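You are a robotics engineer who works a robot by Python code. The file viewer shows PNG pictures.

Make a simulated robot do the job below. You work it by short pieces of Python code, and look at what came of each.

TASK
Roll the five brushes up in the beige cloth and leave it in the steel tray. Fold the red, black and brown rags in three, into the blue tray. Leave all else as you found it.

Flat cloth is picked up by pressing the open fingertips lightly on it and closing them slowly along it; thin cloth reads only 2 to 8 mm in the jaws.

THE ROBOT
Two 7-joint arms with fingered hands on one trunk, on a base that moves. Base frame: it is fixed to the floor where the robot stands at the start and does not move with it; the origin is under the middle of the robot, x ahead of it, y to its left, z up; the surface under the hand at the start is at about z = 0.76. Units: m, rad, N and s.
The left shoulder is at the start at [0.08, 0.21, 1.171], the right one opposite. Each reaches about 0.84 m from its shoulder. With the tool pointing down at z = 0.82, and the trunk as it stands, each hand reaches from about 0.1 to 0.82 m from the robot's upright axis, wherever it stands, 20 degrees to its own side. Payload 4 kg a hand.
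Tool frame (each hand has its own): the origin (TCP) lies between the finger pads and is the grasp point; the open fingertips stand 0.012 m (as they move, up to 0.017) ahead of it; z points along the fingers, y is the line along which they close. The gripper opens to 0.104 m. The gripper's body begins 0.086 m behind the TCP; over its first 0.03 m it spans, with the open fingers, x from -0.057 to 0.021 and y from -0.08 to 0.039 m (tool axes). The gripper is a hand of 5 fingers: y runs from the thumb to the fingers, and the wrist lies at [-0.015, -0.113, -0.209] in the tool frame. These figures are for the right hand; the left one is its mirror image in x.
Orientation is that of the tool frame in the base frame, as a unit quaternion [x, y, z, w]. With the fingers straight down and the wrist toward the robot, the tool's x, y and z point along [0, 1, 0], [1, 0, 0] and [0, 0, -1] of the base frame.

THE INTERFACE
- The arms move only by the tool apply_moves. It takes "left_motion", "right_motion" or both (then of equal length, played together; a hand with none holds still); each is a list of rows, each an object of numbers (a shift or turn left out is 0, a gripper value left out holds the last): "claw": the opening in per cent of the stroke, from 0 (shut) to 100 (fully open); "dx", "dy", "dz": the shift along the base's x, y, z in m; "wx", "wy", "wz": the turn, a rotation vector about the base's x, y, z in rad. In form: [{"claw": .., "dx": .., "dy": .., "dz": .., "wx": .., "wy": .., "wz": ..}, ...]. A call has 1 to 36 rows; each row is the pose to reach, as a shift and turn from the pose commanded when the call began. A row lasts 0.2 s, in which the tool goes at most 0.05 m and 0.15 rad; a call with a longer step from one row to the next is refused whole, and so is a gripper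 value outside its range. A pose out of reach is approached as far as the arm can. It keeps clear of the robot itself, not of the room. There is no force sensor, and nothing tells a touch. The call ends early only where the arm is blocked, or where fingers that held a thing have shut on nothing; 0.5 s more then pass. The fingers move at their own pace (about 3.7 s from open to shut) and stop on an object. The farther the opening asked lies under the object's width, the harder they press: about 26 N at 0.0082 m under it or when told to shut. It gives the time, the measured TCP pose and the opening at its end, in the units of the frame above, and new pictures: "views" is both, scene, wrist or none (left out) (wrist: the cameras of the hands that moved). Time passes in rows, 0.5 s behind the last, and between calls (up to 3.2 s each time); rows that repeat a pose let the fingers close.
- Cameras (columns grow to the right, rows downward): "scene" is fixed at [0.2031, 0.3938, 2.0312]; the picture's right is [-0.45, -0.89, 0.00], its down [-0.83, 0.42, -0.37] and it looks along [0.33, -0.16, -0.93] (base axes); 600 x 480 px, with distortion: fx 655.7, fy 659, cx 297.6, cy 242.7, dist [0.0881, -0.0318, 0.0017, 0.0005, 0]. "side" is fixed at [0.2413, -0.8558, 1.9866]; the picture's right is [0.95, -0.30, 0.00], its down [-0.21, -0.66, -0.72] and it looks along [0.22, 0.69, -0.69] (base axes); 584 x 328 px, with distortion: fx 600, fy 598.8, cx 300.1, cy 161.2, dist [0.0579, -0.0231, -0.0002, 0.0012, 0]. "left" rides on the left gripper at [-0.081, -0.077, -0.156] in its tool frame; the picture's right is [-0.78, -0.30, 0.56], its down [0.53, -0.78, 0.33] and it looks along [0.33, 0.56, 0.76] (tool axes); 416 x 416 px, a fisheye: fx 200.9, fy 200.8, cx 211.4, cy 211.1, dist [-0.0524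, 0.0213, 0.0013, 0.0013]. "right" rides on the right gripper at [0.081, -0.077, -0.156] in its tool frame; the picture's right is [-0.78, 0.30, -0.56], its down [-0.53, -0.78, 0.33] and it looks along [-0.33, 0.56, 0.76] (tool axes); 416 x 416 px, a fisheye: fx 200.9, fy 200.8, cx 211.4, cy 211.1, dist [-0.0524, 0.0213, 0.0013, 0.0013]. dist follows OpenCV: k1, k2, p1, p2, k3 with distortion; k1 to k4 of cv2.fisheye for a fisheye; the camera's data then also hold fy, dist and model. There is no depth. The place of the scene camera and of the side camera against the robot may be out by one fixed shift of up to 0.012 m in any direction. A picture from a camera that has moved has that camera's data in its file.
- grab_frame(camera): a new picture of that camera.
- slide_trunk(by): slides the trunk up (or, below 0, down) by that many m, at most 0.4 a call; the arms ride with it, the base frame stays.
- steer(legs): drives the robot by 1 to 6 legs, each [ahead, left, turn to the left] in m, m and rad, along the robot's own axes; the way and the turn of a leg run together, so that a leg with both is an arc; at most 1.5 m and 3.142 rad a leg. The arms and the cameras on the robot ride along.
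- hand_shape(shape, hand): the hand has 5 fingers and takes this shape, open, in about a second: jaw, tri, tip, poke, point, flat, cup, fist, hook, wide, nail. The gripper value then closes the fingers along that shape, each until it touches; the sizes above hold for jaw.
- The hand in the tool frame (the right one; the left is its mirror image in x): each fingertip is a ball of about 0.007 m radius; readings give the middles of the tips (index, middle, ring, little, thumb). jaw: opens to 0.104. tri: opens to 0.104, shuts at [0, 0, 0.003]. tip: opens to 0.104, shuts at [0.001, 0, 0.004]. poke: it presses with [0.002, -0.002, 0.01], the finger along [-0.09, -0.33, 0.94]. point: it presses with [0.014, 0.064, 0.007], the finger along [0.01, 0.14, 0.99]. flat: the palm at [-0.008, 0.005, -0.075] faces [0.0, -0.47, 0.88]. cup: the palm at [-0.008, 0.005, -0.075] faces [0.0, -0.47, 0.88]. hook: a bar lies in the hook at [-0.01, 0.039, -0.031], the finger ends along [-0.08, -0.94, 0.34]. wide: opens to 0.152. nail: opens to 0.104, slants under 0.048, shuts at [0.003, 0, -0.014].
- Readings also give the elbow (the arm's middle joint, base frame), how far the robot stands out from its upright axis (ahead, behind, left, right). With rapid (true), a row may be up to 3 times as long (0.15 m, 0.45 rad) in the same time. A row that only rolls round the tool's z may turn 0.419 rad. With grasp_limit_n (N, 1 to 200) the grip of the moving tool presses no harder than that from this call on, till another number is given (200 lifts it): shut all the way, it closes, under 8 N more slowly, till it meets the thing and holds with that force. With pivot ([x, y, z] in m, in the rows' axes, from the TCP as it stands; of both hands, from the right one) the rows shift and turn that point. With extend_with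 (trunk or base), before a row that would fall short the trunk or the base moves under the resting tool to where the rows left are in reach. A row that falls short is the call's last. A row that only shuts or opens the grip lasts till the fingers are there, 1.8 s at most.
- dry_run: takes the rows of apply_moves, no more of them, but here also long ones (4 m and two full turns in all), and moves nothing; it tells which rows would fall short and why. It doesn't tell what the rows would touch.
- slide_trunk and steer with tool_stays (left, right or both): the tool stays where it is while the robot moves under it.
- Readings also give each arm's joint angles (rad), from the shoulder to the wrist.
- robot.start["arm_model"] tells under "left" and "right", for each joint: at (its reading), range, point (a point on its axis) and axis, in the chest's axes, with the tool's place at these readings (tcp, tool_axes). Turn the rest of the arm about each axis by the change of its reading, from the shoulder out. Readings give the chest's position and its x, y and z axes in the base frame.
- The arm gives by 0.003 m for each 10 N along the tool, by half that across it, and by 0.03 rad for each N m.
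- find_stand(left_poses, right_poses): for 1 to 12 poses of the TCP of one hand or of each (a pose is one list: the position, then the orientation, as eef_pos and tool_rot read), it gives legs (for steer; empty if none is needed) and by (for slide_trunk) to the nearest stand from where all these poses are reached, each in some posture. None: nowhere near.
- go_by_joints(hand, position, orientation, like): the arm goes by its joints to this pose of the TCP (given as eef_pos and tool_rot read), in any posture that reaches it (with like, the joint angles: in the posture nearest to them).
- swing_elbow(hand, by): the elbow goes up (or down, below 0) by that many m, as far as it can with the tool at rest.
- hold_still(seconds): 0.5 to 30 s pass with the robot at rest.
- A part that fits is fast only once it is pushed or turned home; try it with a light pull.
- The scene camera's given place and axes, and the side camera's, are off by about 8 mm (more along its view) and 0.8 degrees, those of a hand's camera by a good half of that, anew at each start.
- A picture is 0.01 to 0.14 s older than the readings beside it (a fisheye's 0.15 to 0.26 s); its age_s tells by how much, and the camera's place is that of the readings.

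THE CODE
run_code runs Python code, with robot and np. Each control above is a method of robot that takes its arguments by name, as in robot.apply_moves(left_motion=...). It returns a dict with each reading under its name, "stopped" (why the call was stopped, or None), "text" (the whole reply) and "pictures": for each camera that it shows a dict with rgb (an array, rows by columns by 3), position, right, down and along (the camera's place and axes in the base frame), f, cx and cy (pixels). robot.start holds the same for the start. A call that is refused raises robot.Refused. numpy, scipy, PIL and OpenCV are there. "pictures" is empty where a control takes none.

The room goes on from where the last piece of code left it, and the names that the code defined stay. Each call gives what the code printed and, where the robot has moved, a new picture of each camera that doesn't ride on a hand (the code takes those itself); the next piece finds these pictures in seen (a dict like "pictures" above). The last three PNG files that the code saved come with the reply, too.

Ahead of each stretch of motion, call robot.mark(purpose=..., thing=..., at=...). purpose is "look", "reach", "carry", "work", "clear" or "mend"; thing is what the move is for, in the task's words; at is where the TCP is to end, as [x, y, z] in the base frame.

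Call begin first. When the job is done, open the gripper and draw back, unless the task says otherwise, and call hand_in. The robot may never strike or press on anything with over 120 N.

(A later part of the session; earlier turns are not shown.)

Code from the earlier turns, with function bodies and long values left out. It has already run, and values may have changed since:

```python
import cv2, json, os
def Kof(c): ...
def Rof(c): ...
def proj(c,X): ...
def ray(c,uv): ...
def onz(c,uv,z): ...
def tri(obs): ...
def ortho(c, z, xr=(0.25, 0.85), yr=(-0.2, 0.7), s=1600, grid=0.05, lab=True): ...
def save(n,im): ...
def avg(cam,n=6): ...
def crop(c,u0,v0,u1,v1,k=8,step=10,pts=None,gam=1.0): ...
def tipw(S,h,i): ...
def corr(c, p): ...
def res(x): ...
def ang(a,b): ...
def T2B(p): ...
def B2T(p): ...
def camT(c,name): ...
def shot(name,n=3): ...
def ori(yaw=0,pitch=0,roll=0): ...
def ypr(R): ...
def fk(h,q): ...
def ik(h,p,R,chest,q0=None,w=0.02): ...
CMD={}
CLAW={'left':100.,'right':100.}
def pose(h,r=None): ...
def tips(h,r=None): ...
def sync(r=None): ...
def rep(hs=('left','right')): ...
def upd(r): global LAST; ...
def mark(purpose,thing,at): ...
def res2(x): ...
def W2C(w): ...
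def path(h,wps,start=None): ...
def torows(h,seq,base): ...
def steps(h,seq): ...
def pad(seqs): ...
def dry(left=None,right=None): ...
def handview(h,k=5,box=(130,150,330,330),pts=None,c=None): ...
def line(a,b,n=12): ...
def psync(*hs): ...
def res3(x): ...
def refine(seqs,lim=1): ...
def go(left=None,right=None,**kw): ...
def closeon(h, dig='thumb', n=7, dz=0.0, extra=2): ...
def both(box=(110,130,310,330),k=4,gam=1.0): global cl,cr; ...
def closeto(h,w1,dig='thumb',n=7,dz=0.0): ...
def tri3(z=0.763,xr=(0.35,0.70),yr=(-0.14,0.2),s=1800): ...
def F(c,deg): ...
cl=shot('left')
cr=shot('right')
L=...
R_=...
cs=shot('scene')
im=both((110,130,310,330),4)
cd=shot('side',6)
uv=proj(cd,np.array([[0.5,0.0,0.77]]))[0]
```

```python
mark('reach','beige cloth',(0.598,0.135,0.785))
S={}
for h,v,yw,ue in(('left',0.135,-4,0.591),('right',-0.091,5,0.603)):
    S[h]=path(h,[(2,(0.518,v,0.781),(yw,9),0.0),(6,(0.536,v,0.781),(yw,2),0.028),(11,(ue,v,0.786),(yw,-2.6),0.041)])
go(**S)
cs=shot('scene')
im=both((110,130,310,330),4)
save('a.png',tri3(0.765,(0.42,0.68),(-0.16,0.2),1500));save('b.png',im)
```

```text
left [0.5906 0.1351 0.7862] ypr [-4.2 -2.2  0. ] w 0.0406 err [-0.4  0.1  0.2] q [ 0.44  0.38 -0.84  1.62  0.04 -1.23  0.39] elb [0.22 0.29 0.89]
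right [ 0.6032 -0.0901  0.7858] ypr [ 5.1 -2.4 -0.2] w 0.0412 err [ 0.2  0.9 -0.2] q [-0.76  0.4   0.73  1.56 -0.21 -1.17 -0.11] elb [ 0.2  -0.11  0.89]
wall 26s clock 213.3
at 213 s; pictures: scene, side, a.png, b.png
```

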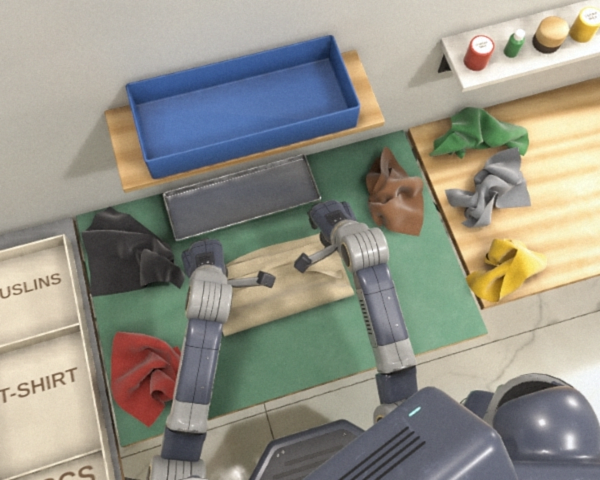

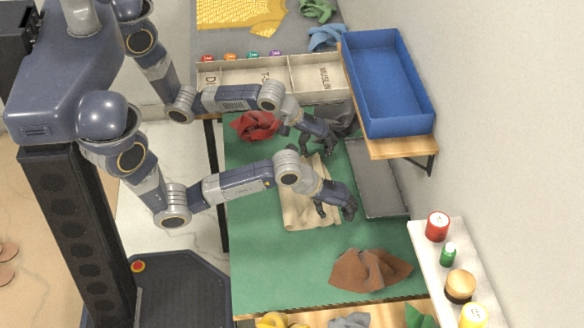

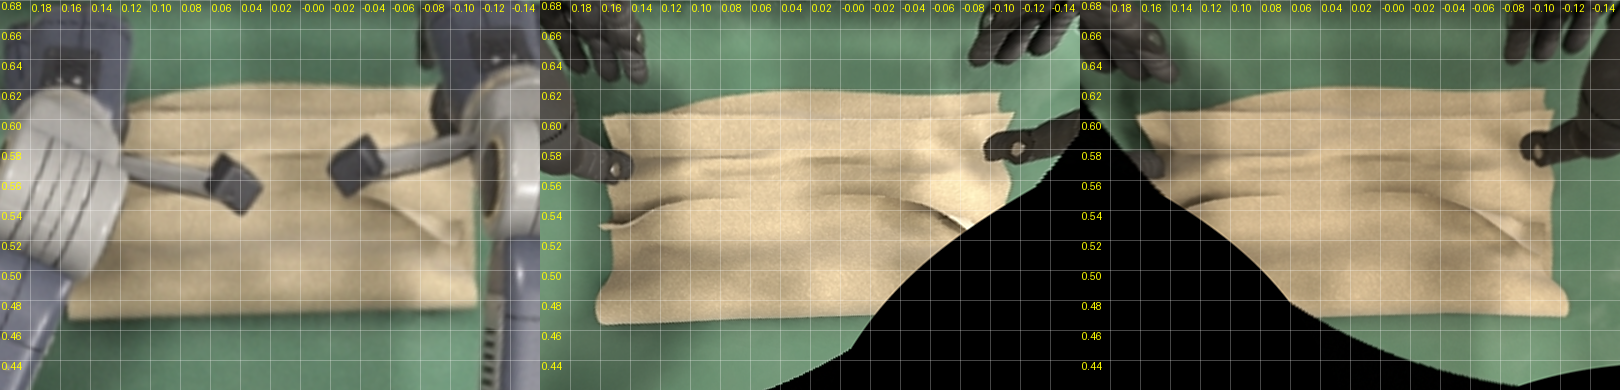

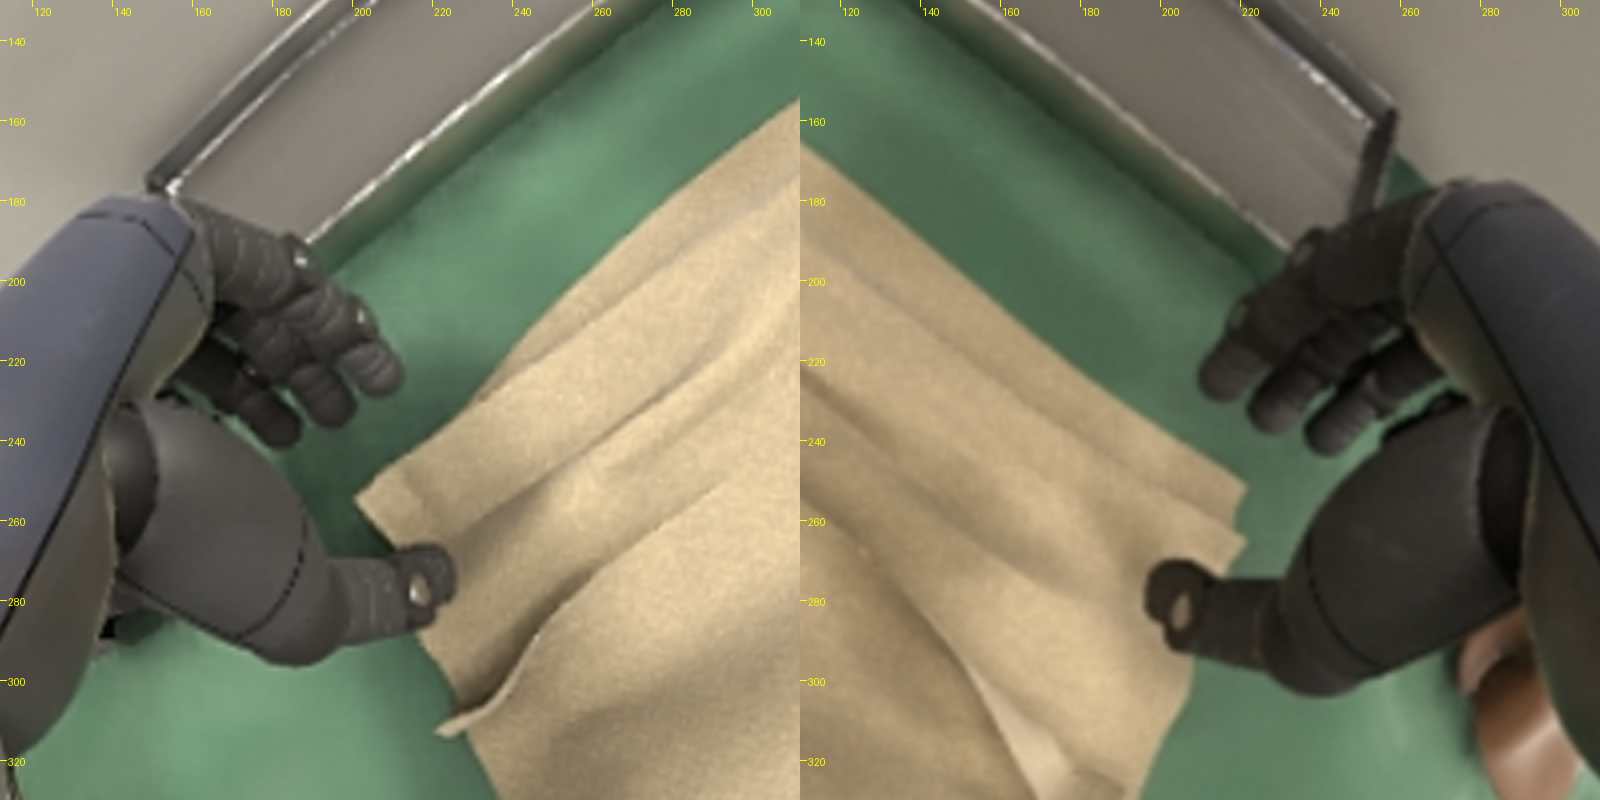

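```python
def scoop(H,n=11,lim=20,dig='fingers'):
    """H: {h:(pos(with final z),yaw,pitch,w)} from the hover pose: press, then close"""
    S={}
    for h,(p,yw,pt,w) in H.items():
        p=np.array(p,float)
        s=path(h,[(2,np.r_[p[:2],p[2]+0.007],(yw,pt),w),(4,p,None,None)])
        c0,k0=CMD[h],CLAW[h];CMD[h]=(s[-1][0],s[-1][1]);CLAW[h]=s[-1][2]
        s+=closeto(h,0.0,dig,n);CMD[h],CLAW[h]=c0,k0
        S[h]=s
    ok=go(**S,grasp_limit_n=lim)
    for h in S: print(h,np.round(tips(h)[[0,1,4]],4).tolist())
    return ok
mark('work','beige cloth',(0.607,0.135,0.77))
scoop({'left':((0.586,0.135,0.7665),-4,-2.3,0.041),'right':((0.600,-0.089,0.7675),5,-2.3,0.041)})
im=both((110,130,310,330),4);save('b.png',im)
```

```text
left [0.6056 0.1328 0.7692] ypr [-4.3 -2.5 -0.1] w 0.0077 err [-0.8 -0.8  2.6] q [ 0.44  0.41 -0.86  1.52  0.05 -1.15  0.42] elb [0.23 0.29 0.89]
right [ 0.6205 -0.0863  0.7703] ypr [ 5.1 -2.7 -0.1] w 0.0081 err [0.  0.9 2.7] q [-0.73  0.44  0.72  1.45 -0.22 -1.1  -0.12] elb [ 0.21 -0.1   0.89]
wall 45s clock 216.8
left [[0.6153, 0.1264, 0.7666], [0.6133, 0.1428, 0.7671], [0.6038, 0.133, 0.7701]]
right [[0.6299, -0.0795, 0.7679], [0.6284, -0.0952, 0.7684], [0.6183, -0.0858, 0.7698]]
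at 217 s; pictures: scene, side, b.png
```

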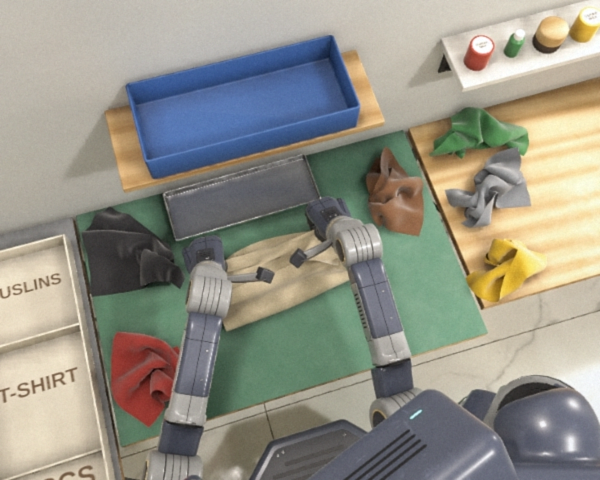

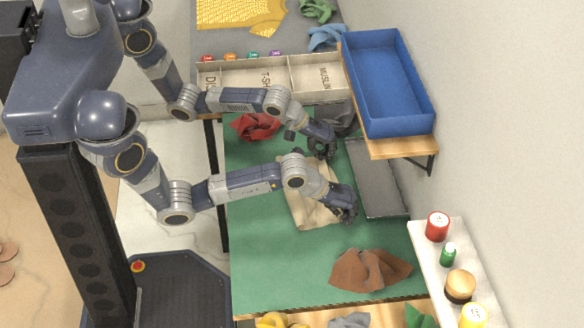

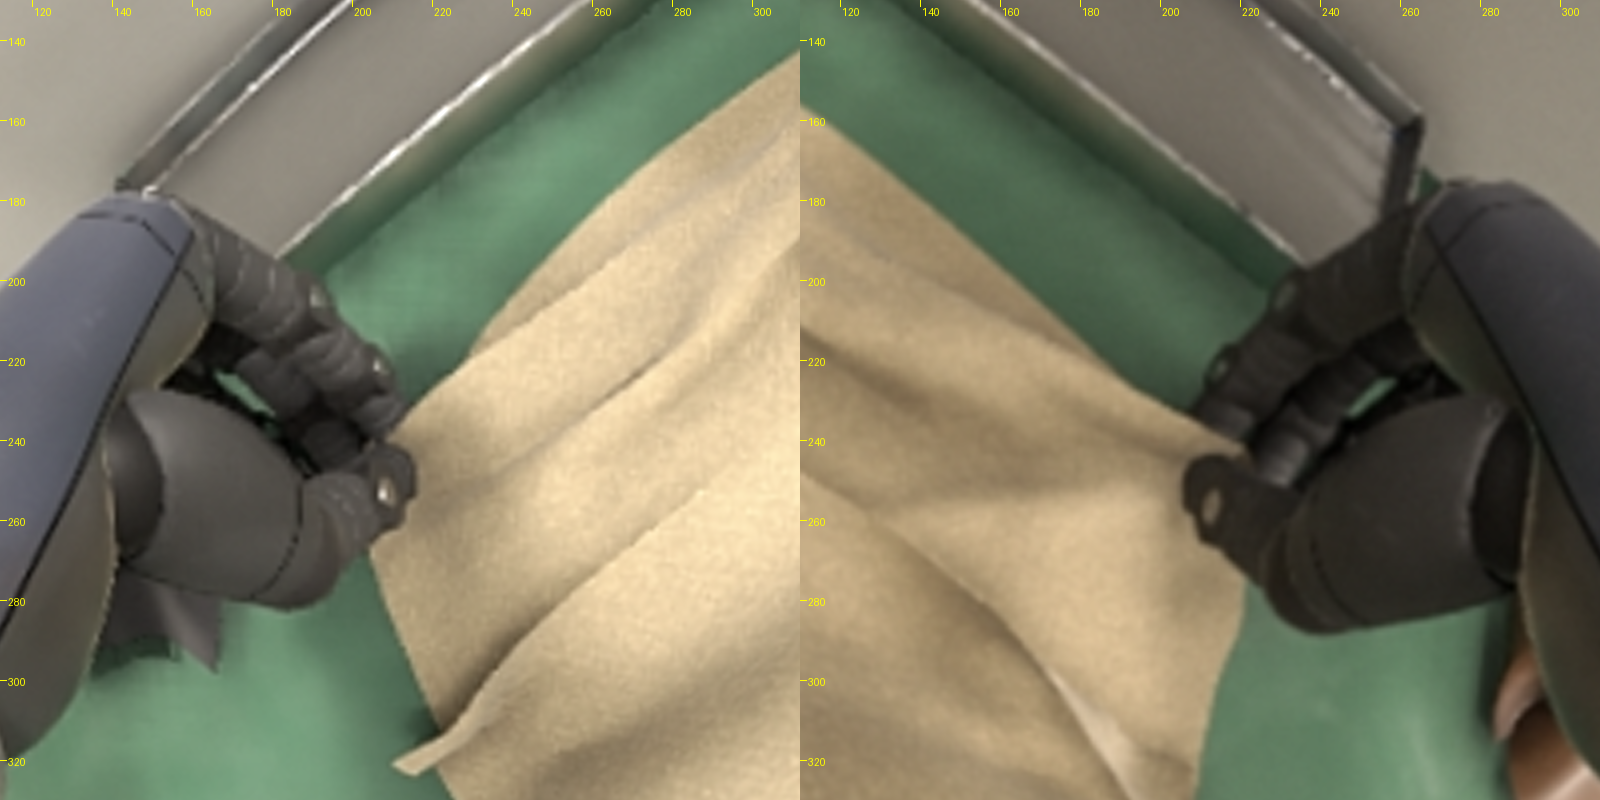

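```python
cs=shot('scene');cd=shot('side',6)
save('a.png',tri3(0.767,(0.44,0.70),(-0.16,0.2),1500))
uv=proj(cd,np.array([[0.55,0.0,0.77]]))[0]
save('b.png',crop(cd,uv[0]-50,uv[1]-50,uv[0]+50,uv[1]+45,k=9))
save('c.png',np.hstack([cv2.resize(c['rgb'],None,fx=2,fy=2,interpolation=cv2.INTER_CUBIC) for c in (cl,cr)]))
```

```text
at 217 s; pictures: a.png, b.png, c.png
```

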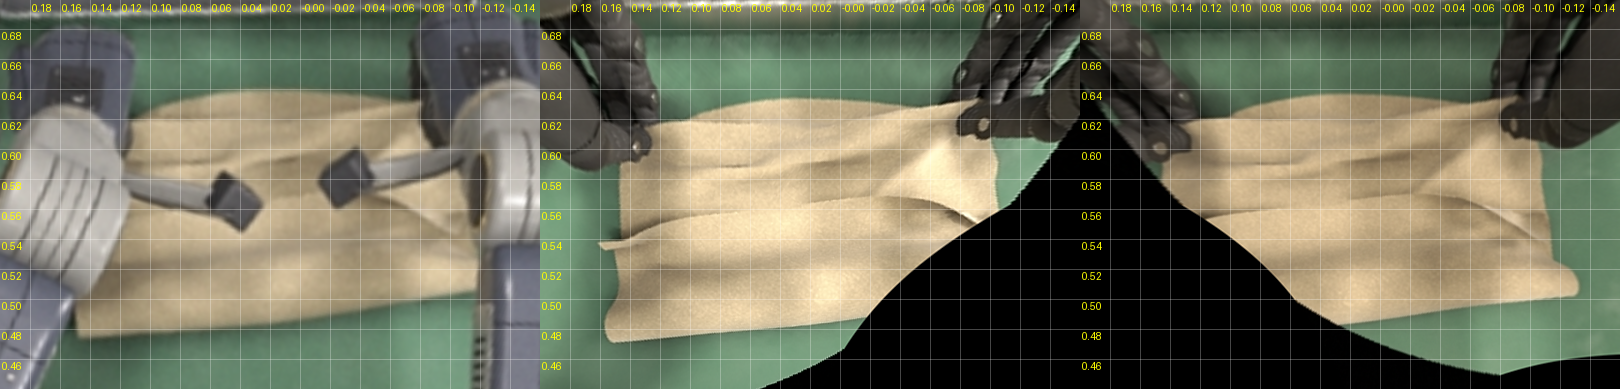

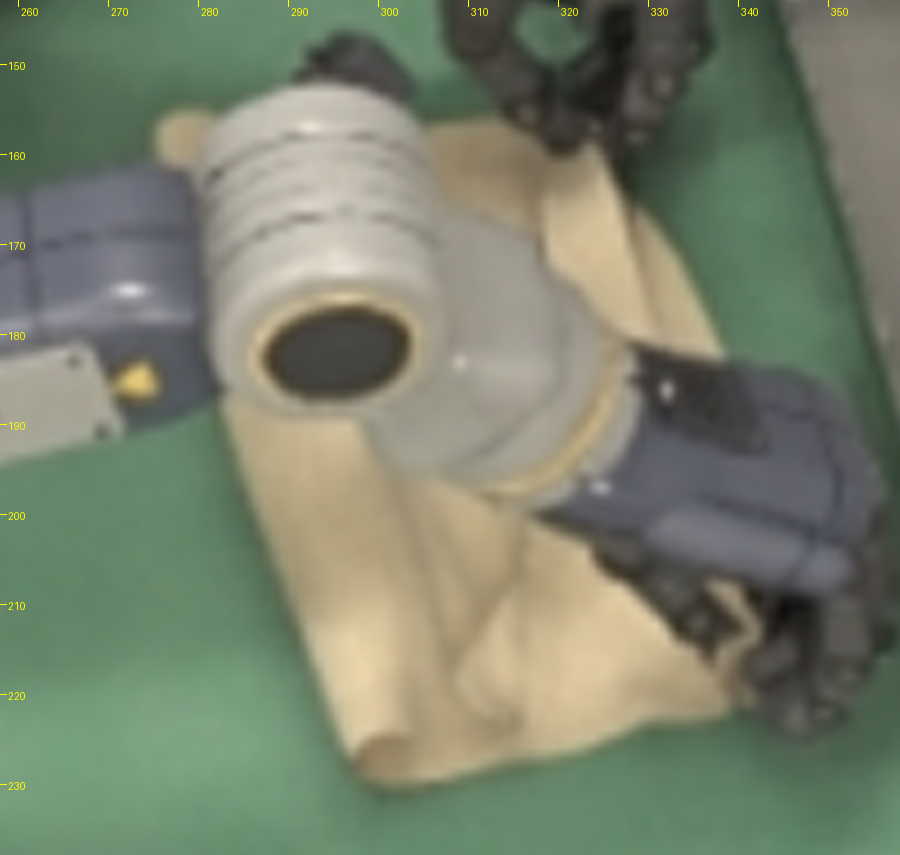

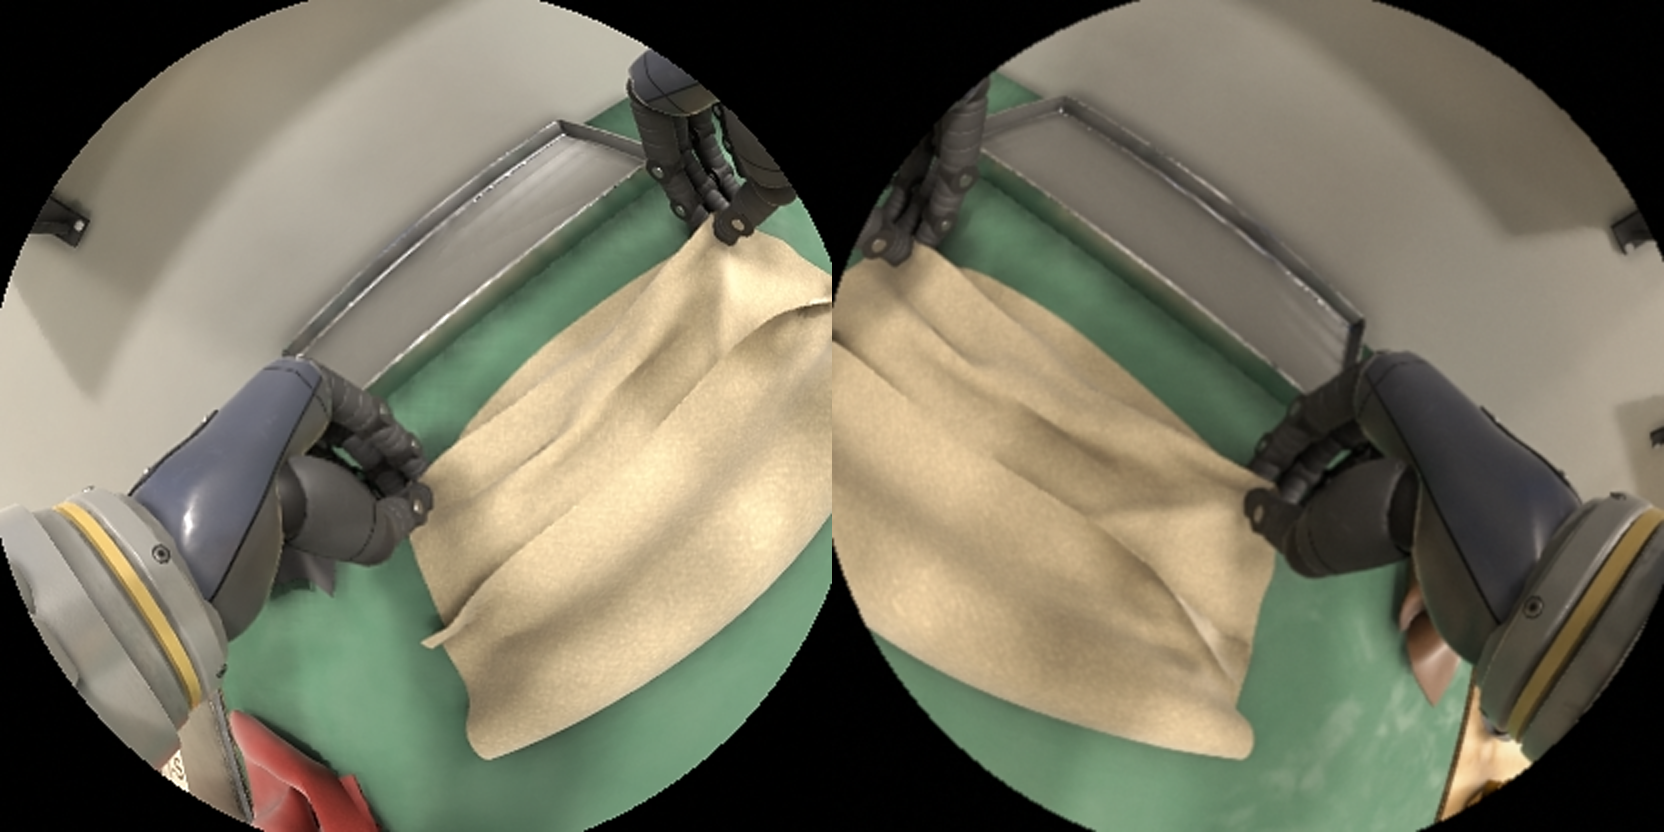

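```python
mark('work','beige cloth',(0.452,0.133,0.785))
L=path('left',[(1,(0.606,0.134,0.780),None,0.0),(4,(0.583,0.134,0.820),(-3,-4),None),(7,(0.537,0.133,0.850),(-1,-8),None),(10,(0.490,0.132,0.838),(0,-12),None),(13,(0.461,0.131,0.805),(1,-16),None),(16,(0.451,0.130,0.785),(1,-18),None)])
R_=path('right',[(1,(0.620,-0.087,0.780),None,0.0),(4,(0.601,-0.088,0.815),(6,-4),None),(7,(0.560,-0.089,0.841),(8,-8),None),(10,(0.518,-0.091,0.831),(10,-12),None),(13,(0.490,-0.093,0.803),(11,-16),None),(16,(0.481,-0.094,0.785),(11,-18),None)])
go(L,R_)
cs=shot('scene');cd=shot('side',6)
im=both((110,130,310,330),4)
save('a.png',tri3(0.772,(0.40,0.62),(-0.16,0.2),1500));save('c.png',im)
uv=proj(cd,np.array([[0.5,0.0,0.77]]))[0]
save('b.png',crop(cd,uv[0]-50,uv[1]-50,uv[0]+50,uv[1]+45,k=8))
```

```text
left [0.4509 0.1291 0.7849] ypr [  0.9 -17.8   0.3] w 0.0006 err [-0.1 -0.9 -0.1] q [ 0.48 -0.54 -0.66  2.05 -0.5  -0.66  0.22] elb [-0.02  0.17  0.92]
right [ 0.4811 -0.094   0.7849] ypr [ 10.9 -17.9   0.4] w 0.0043 err [ 0.1 -0.  -0.1] q [-0.97 -0.36  0.53  2.   -0.15 -0.78  0.42] elb [ 0.05 -0.28  0.9 ]
wall 55s clock 220.4
at 221 s; pictures: scene, side, a.png, c.png, b.png
```

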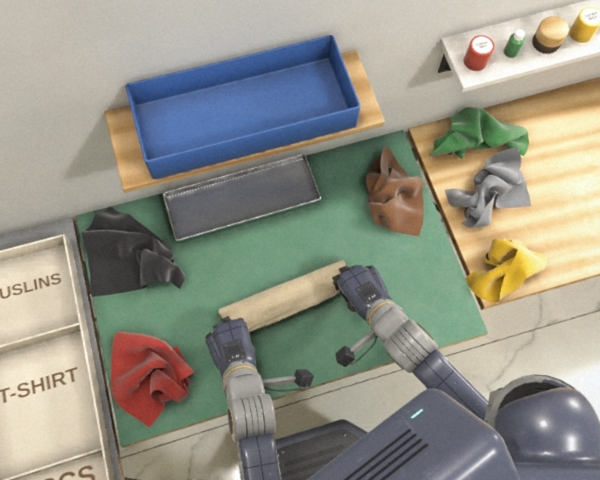

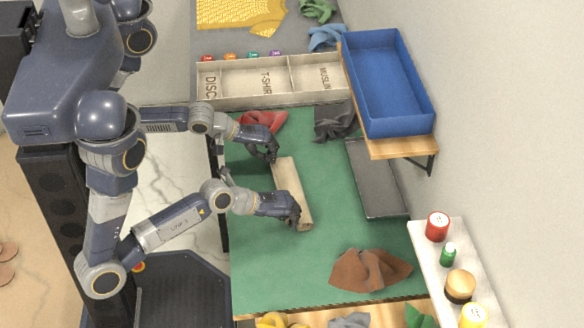

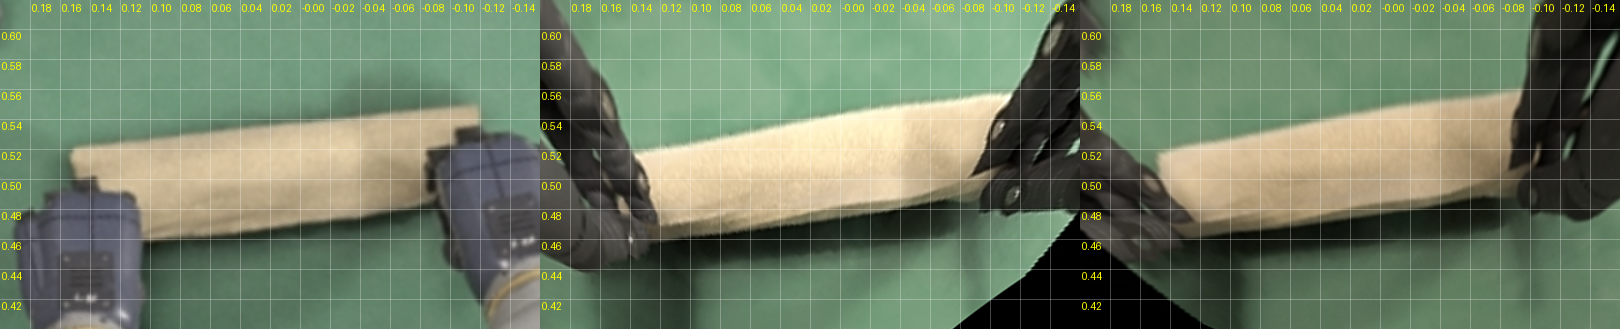

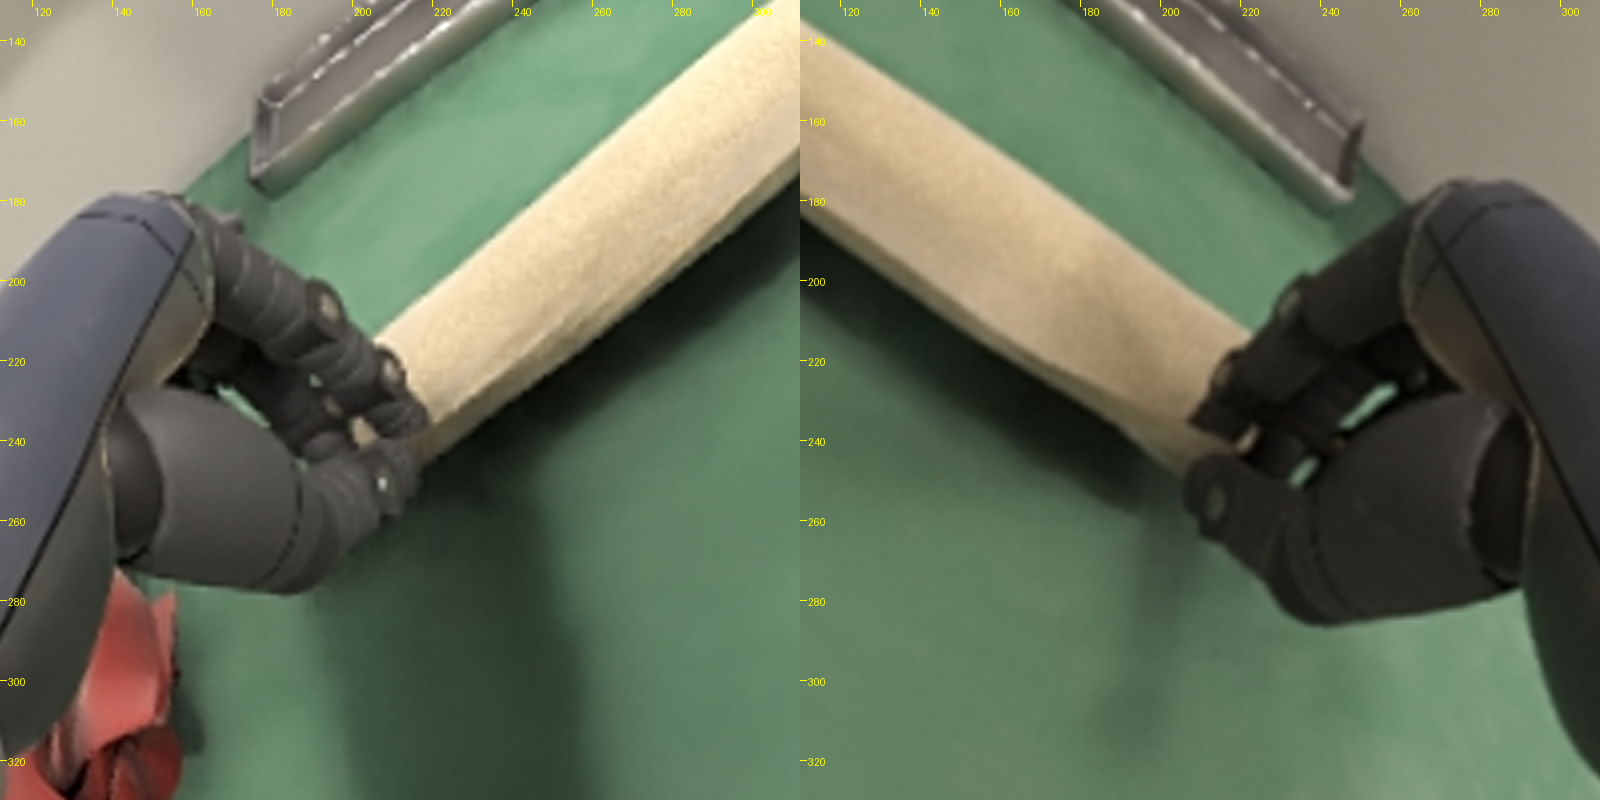

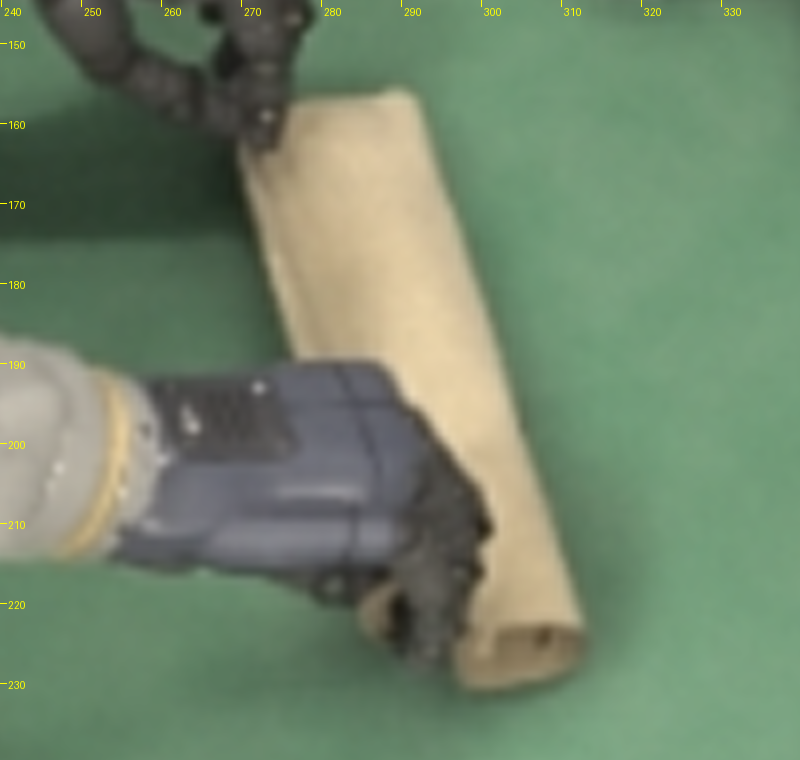

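```python
mark('clear','beige cloth',(0.445,-0.097,0.80))
L=path('left',[(2,(0.450,0.130,0.779),(1,-12),0.0),(5,(0.438,0.130,0.779),(1,-5),0.021),(8,(0.416,0.130,0.780),(1,-3),0.03),(11,(0.410,0.145,0.82),None,0.04),(16,(0.42,0.26,0.90),(-5,-5),0.06)])
R_=path('right',[(2,(0.480,-0.094,0.780),(11,-12),0.0),(5,(0.468,-0.096,0.780),(11,-5),0.021),(8,(0.446,-0.100,0.781),(11,-3),0.03),(11,(0.445,-0.095,0.82),None,0.05),(16,(0.503,0.02,0.83),(8,2),0.075)])
go(L[:9],R_[:9])
mark('reach','roll of brushes',(0.503,0.02,0.83))
go(L[9:],R_[9:])
cs=shot('scene');cd=shot('side',6);cl=shot('left');cr=shot('right')
save('a.png',tri3(0.770,(0.40,0.62),(-0.16,0.2),1500))
save('c.png',np.hstack([cv2.resize(c['rgb'],None,fx=2,fy=2,interpolation=cv2.INTER_CUBIC) for c in (cl,cr)]))
uv=proj(cd,np.array([[0.5,0.0,0.77]]))[0]
save('b.png',crop(cd,uv[0]-50,uv[1]-50,uv[0]+50,uv[1]+45,k=8))
```

```text
left [0.4131 0.1322 0.7877] ypr [ 0.9 -3.3  0.4] w 0.0329 err [0.  0.  0.2] q [ 0.5  -0.47 -0.74  2.15 -0.43 -1.09  0.16] elb [-0.    0.18  0.91]
right [ 0.4459 -0.099   0.7907] ypr [10.9 -3.2  0.1] w 0.0372 err [0.5 0.4 0.1] q [-0.99 -0.25  0.62  2.09 -0.01 -1.2   0.24] elb [ 0.07 -0.26  0.88]
wall 31s clock 222.7
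left [0.4201 0.2605 0.8996] ypr [-5.1 -5.   0.2] w 0.0583 err [ 0.1  0.5 -0.4] q [ 0.76 -0.05 -0.4   2.41  0.27 -1.68 -0.31] elb [0.11 0.22 0.87]
right [0.5032 0.0211 0.8301] ypr [7.7 2.2 0. ] w 0.0728 err [0.2 1.1 0.1] q [-1.07  0.35  0.58  1.78 -0.37 -1.48  0.24] elb [ 0.17 -0.1   0.88]
wall 14s clock 224.7
at 225 s; pictures: scene, side, a.png, c.png, b.png
```

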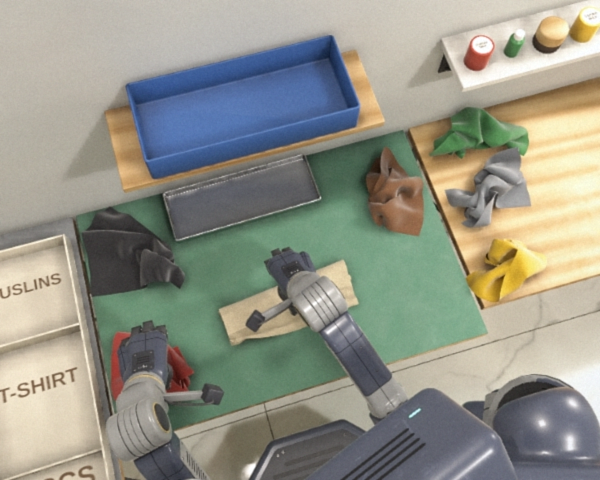

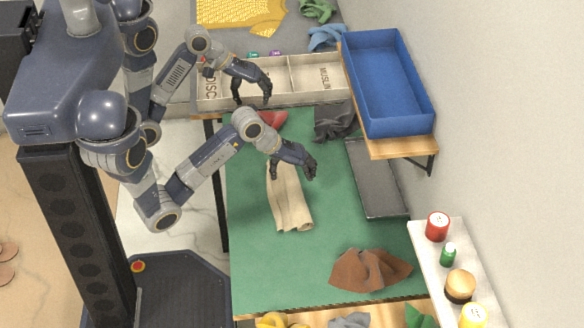

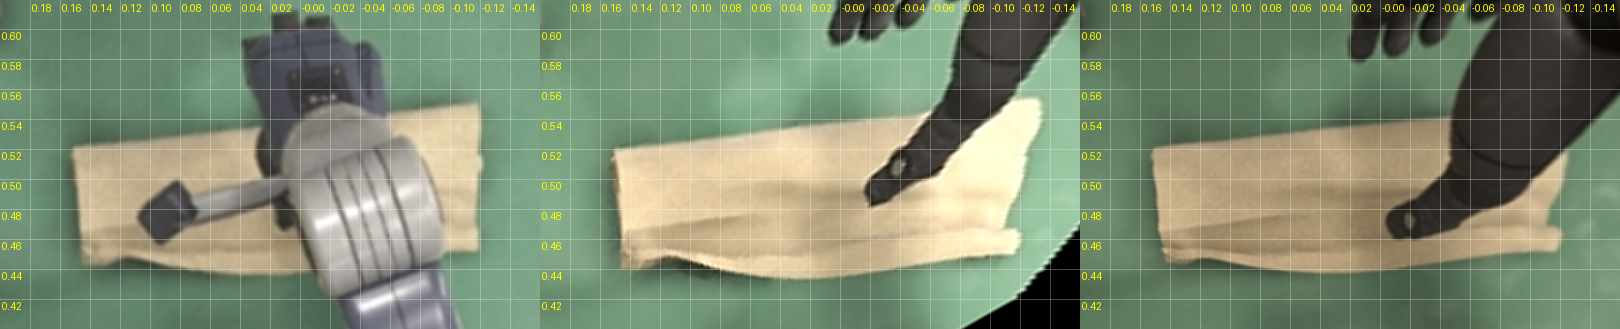

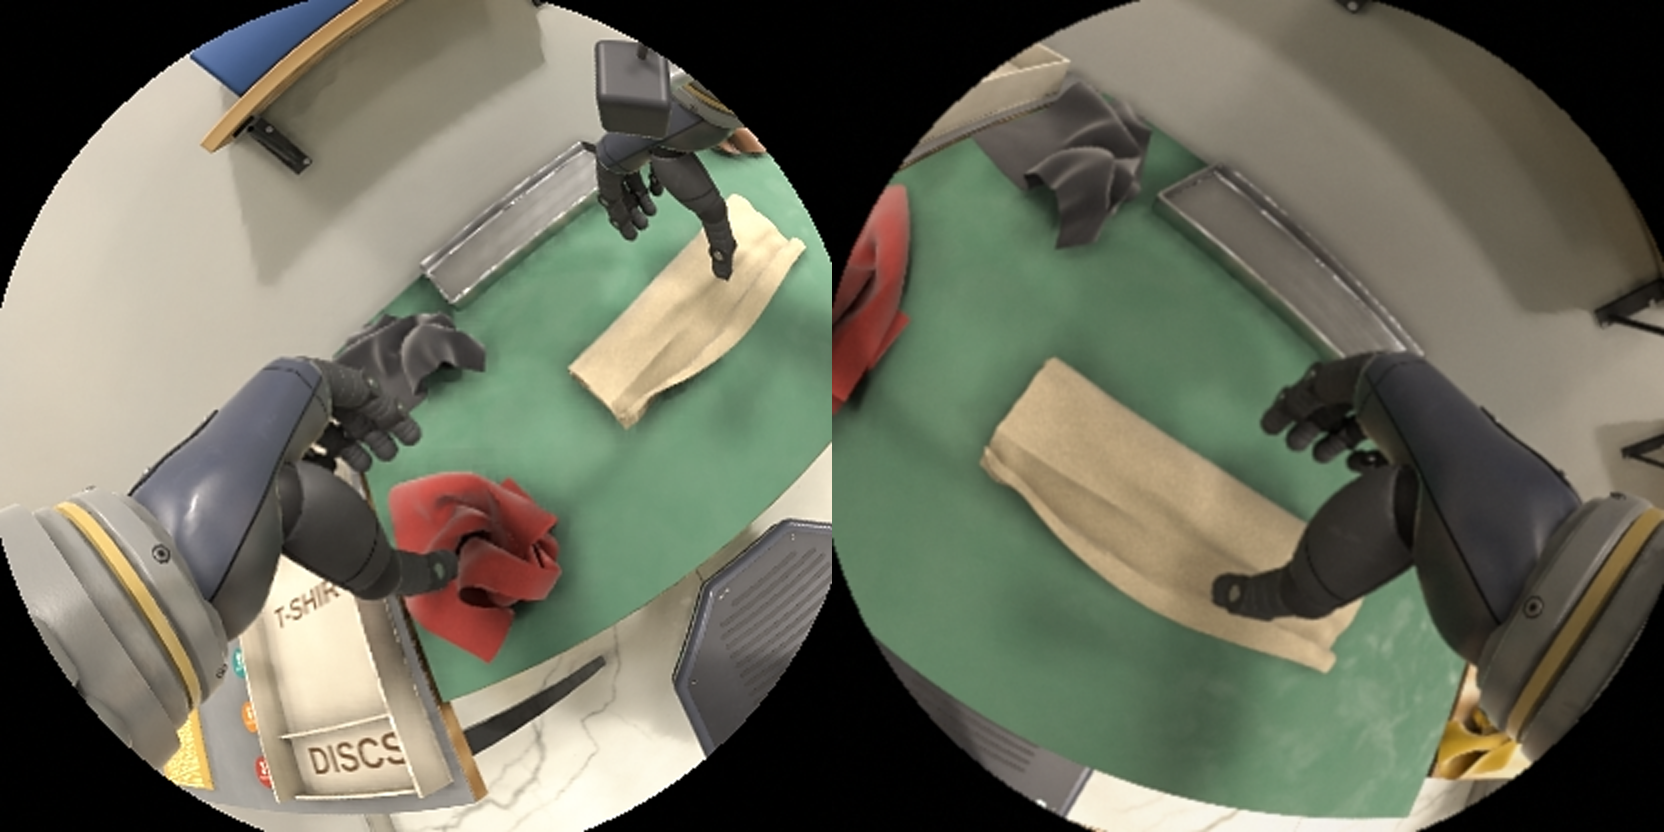

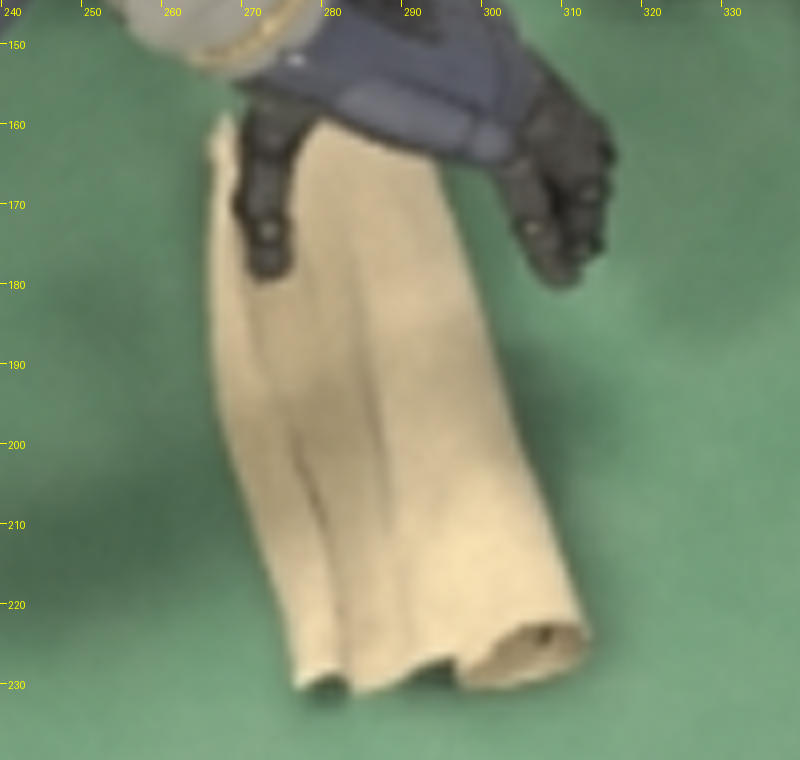

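```python
print(pose('right')[0], CMD['right'][0], CLAW)
mark('reach','roll of brushes',(0.513,0.026,0.774))
s=path('right',[(3,(0.511,0.026,0.790),(6.5,1),0.066),(5,(0.512,0.026,0.7745),(6.5,0),0.062),(15,(0.514,0.026,0.7745),None,0.008)])
go(right=s,grasp_limit_n=12)
print(np.round(tips('right'),4))
cs=shot('scene');cd=shot('side',6);cl=shot('left');cr=shot('right')
save('c.png',np.hstack([crop(cl,250,60,410,220,k=5,step=20),crop(cr,100,150,280,310,k=5,step=20)]))
uv=proj(cd,np.array([[0.5,0.0,0.77]]))[0]
save('b.png',crop(cd,uv[0]-50,uv[1]-50,uv[0]+50,uv[1]+45,k=8))
```

```text
[0.5032 0.0211 0.8301] [0.503 0.02  0.83 ] {'left': 57.6923076923077, 'right': 72.11538461538461}
right [0.5148 0.0274 0.7778] ypr [ 6.3 -0.1  0.1] w 0.0322 err [0.8 1.4 3.3] q [-1.08  0.27  0.57  1.66 -0.38 -1.28  0.36] elb [ 0.15 -0.13  0.88]
wall 52s clock 229.0
[[ 0.5368  0.0361  0.7745]
 [ 0.54    0.0194  0.7739]
 [ 0.5415  0.0021  0.7787]
 [ 0.541  -0.0126  0.7905]
 [ 0.4946  0.0258  0.7754]]
at 229 s; pictures: scene, side, c.png, b.png
```

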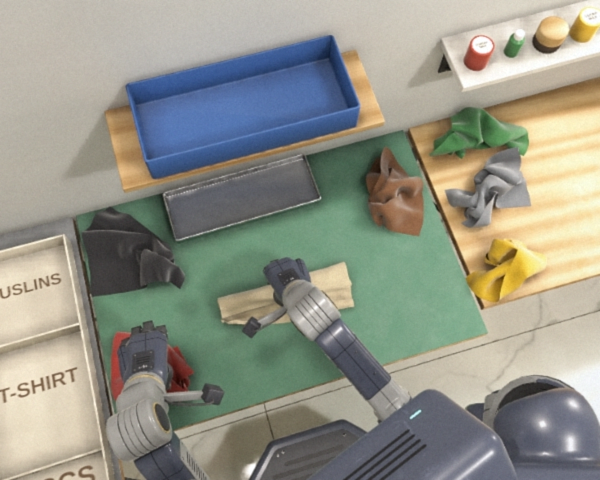

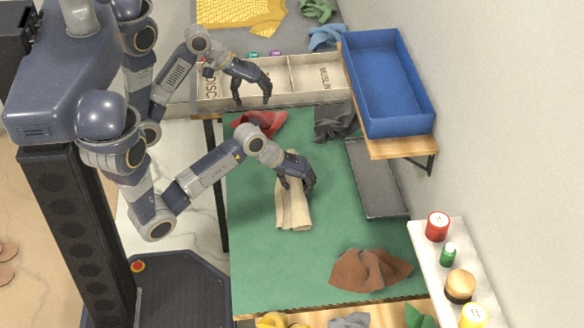

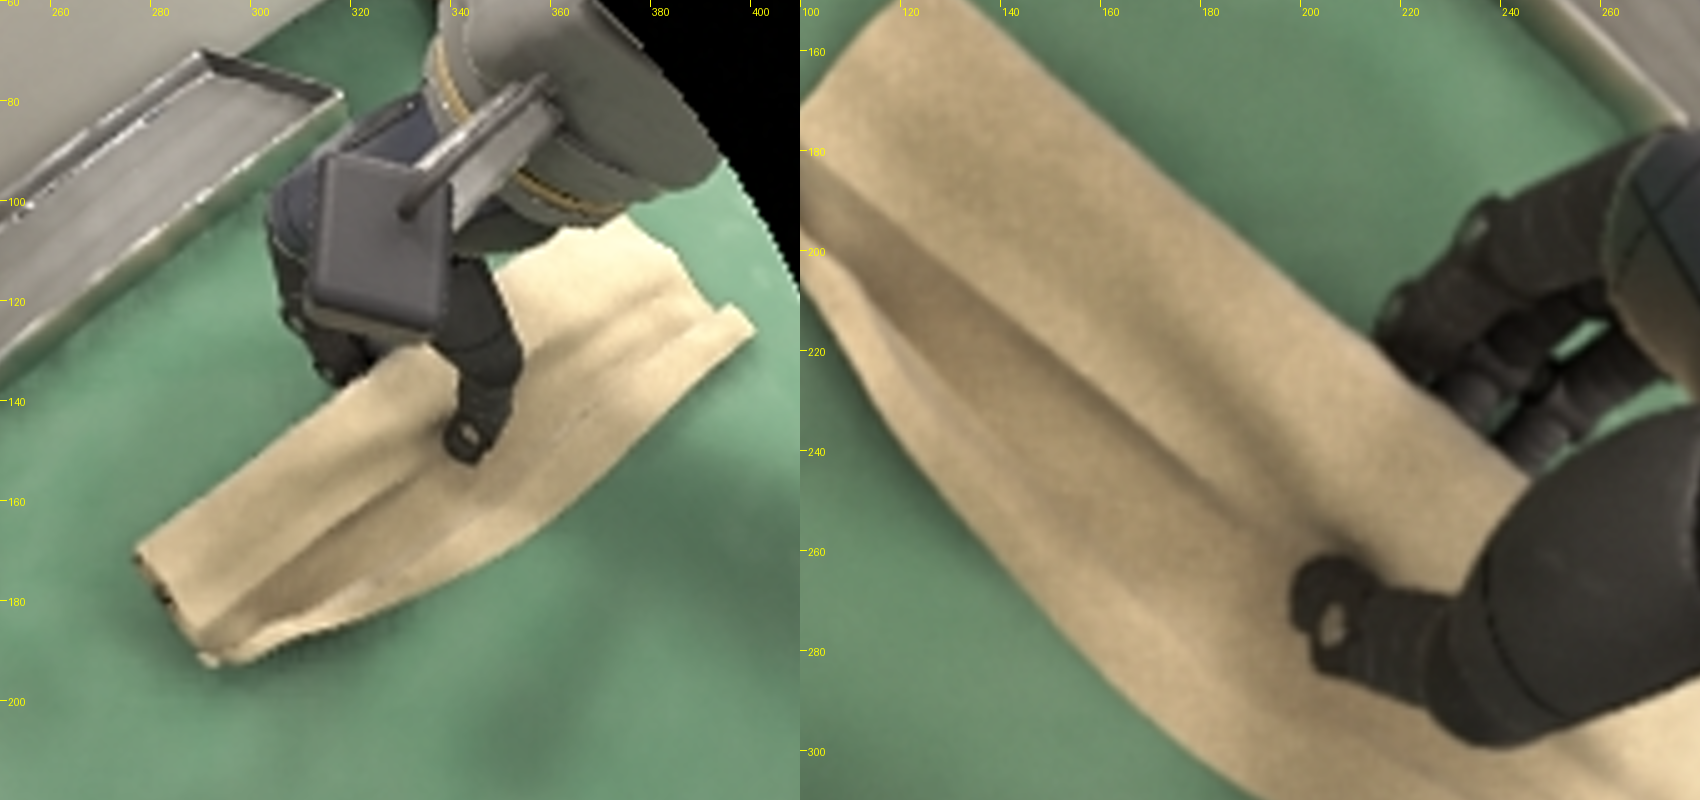

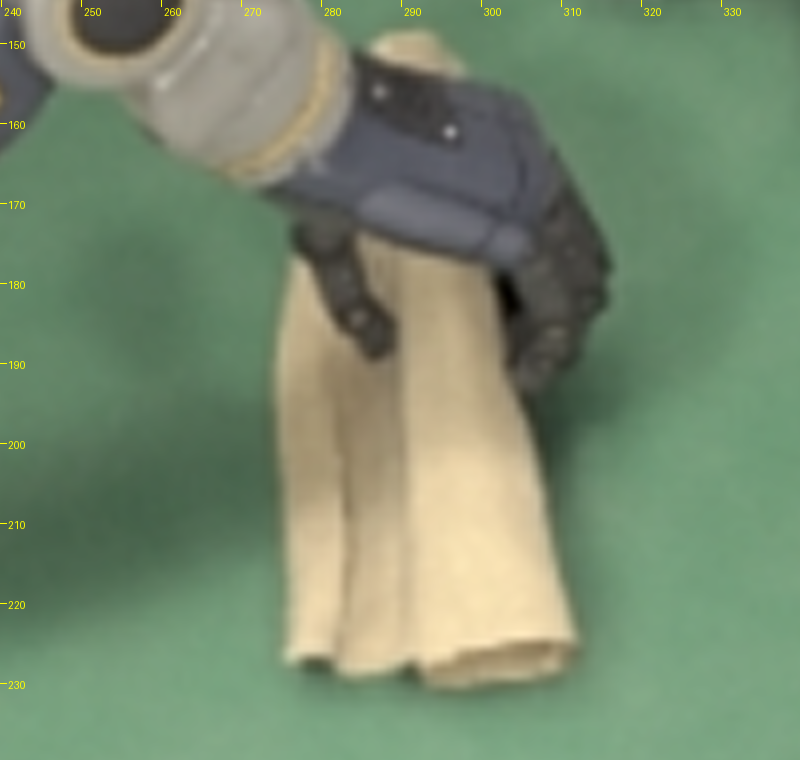

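```python
mark('reach','roll of brushes',(0.514,0.026,0.771))
s=path('right',[(1,(0.514,0.026,0.7746),None,0.040),(3,(0.513,0.026,0.7735),(6.5,-0.8),0.048),(5,(0.513,0.026,0.769),None,0.048),(13,(0.515,0.026,0.769),None,0.008)])
go(right=s,grasp_limit_n=12)
print(np.round(tips('right'),4))
cd=shot('side',6);cl=shot('left');cr=shot('right')
save('c.png',np.hstack([crop(cl,250,60,410,220,k=5,step=20),crop(cr,100,150,280,310,k=5,step=20)]))
save('b.png',crop(cd,uv[0]-50,uv[1]-50,uv[0]+50,uv[1]+45,k=8))
```

```text
right [0.5156 0.0277 0.7724] ypr [ 6.3 -0.8  0. ] w 0.0357 err [0.6 1.7 3.4] q [-1.09  0.25  0.56  1.65 -0.38 -1.24  0.38] elb [ 0.15 -0.13  0.87]
wall 52s clock 232.6
[[ 0.5396  0.0364  0.7681]
 [ 0.5418  0.0205  0.7687]
 [ 0.5406  0.0027  0.771 ]
 [ 0.542  -0.0124  0.7838]
 [ 0.4917  0.0261  0.7702]]
at 233 s; pictures: scene, side, c.png, b.png
```

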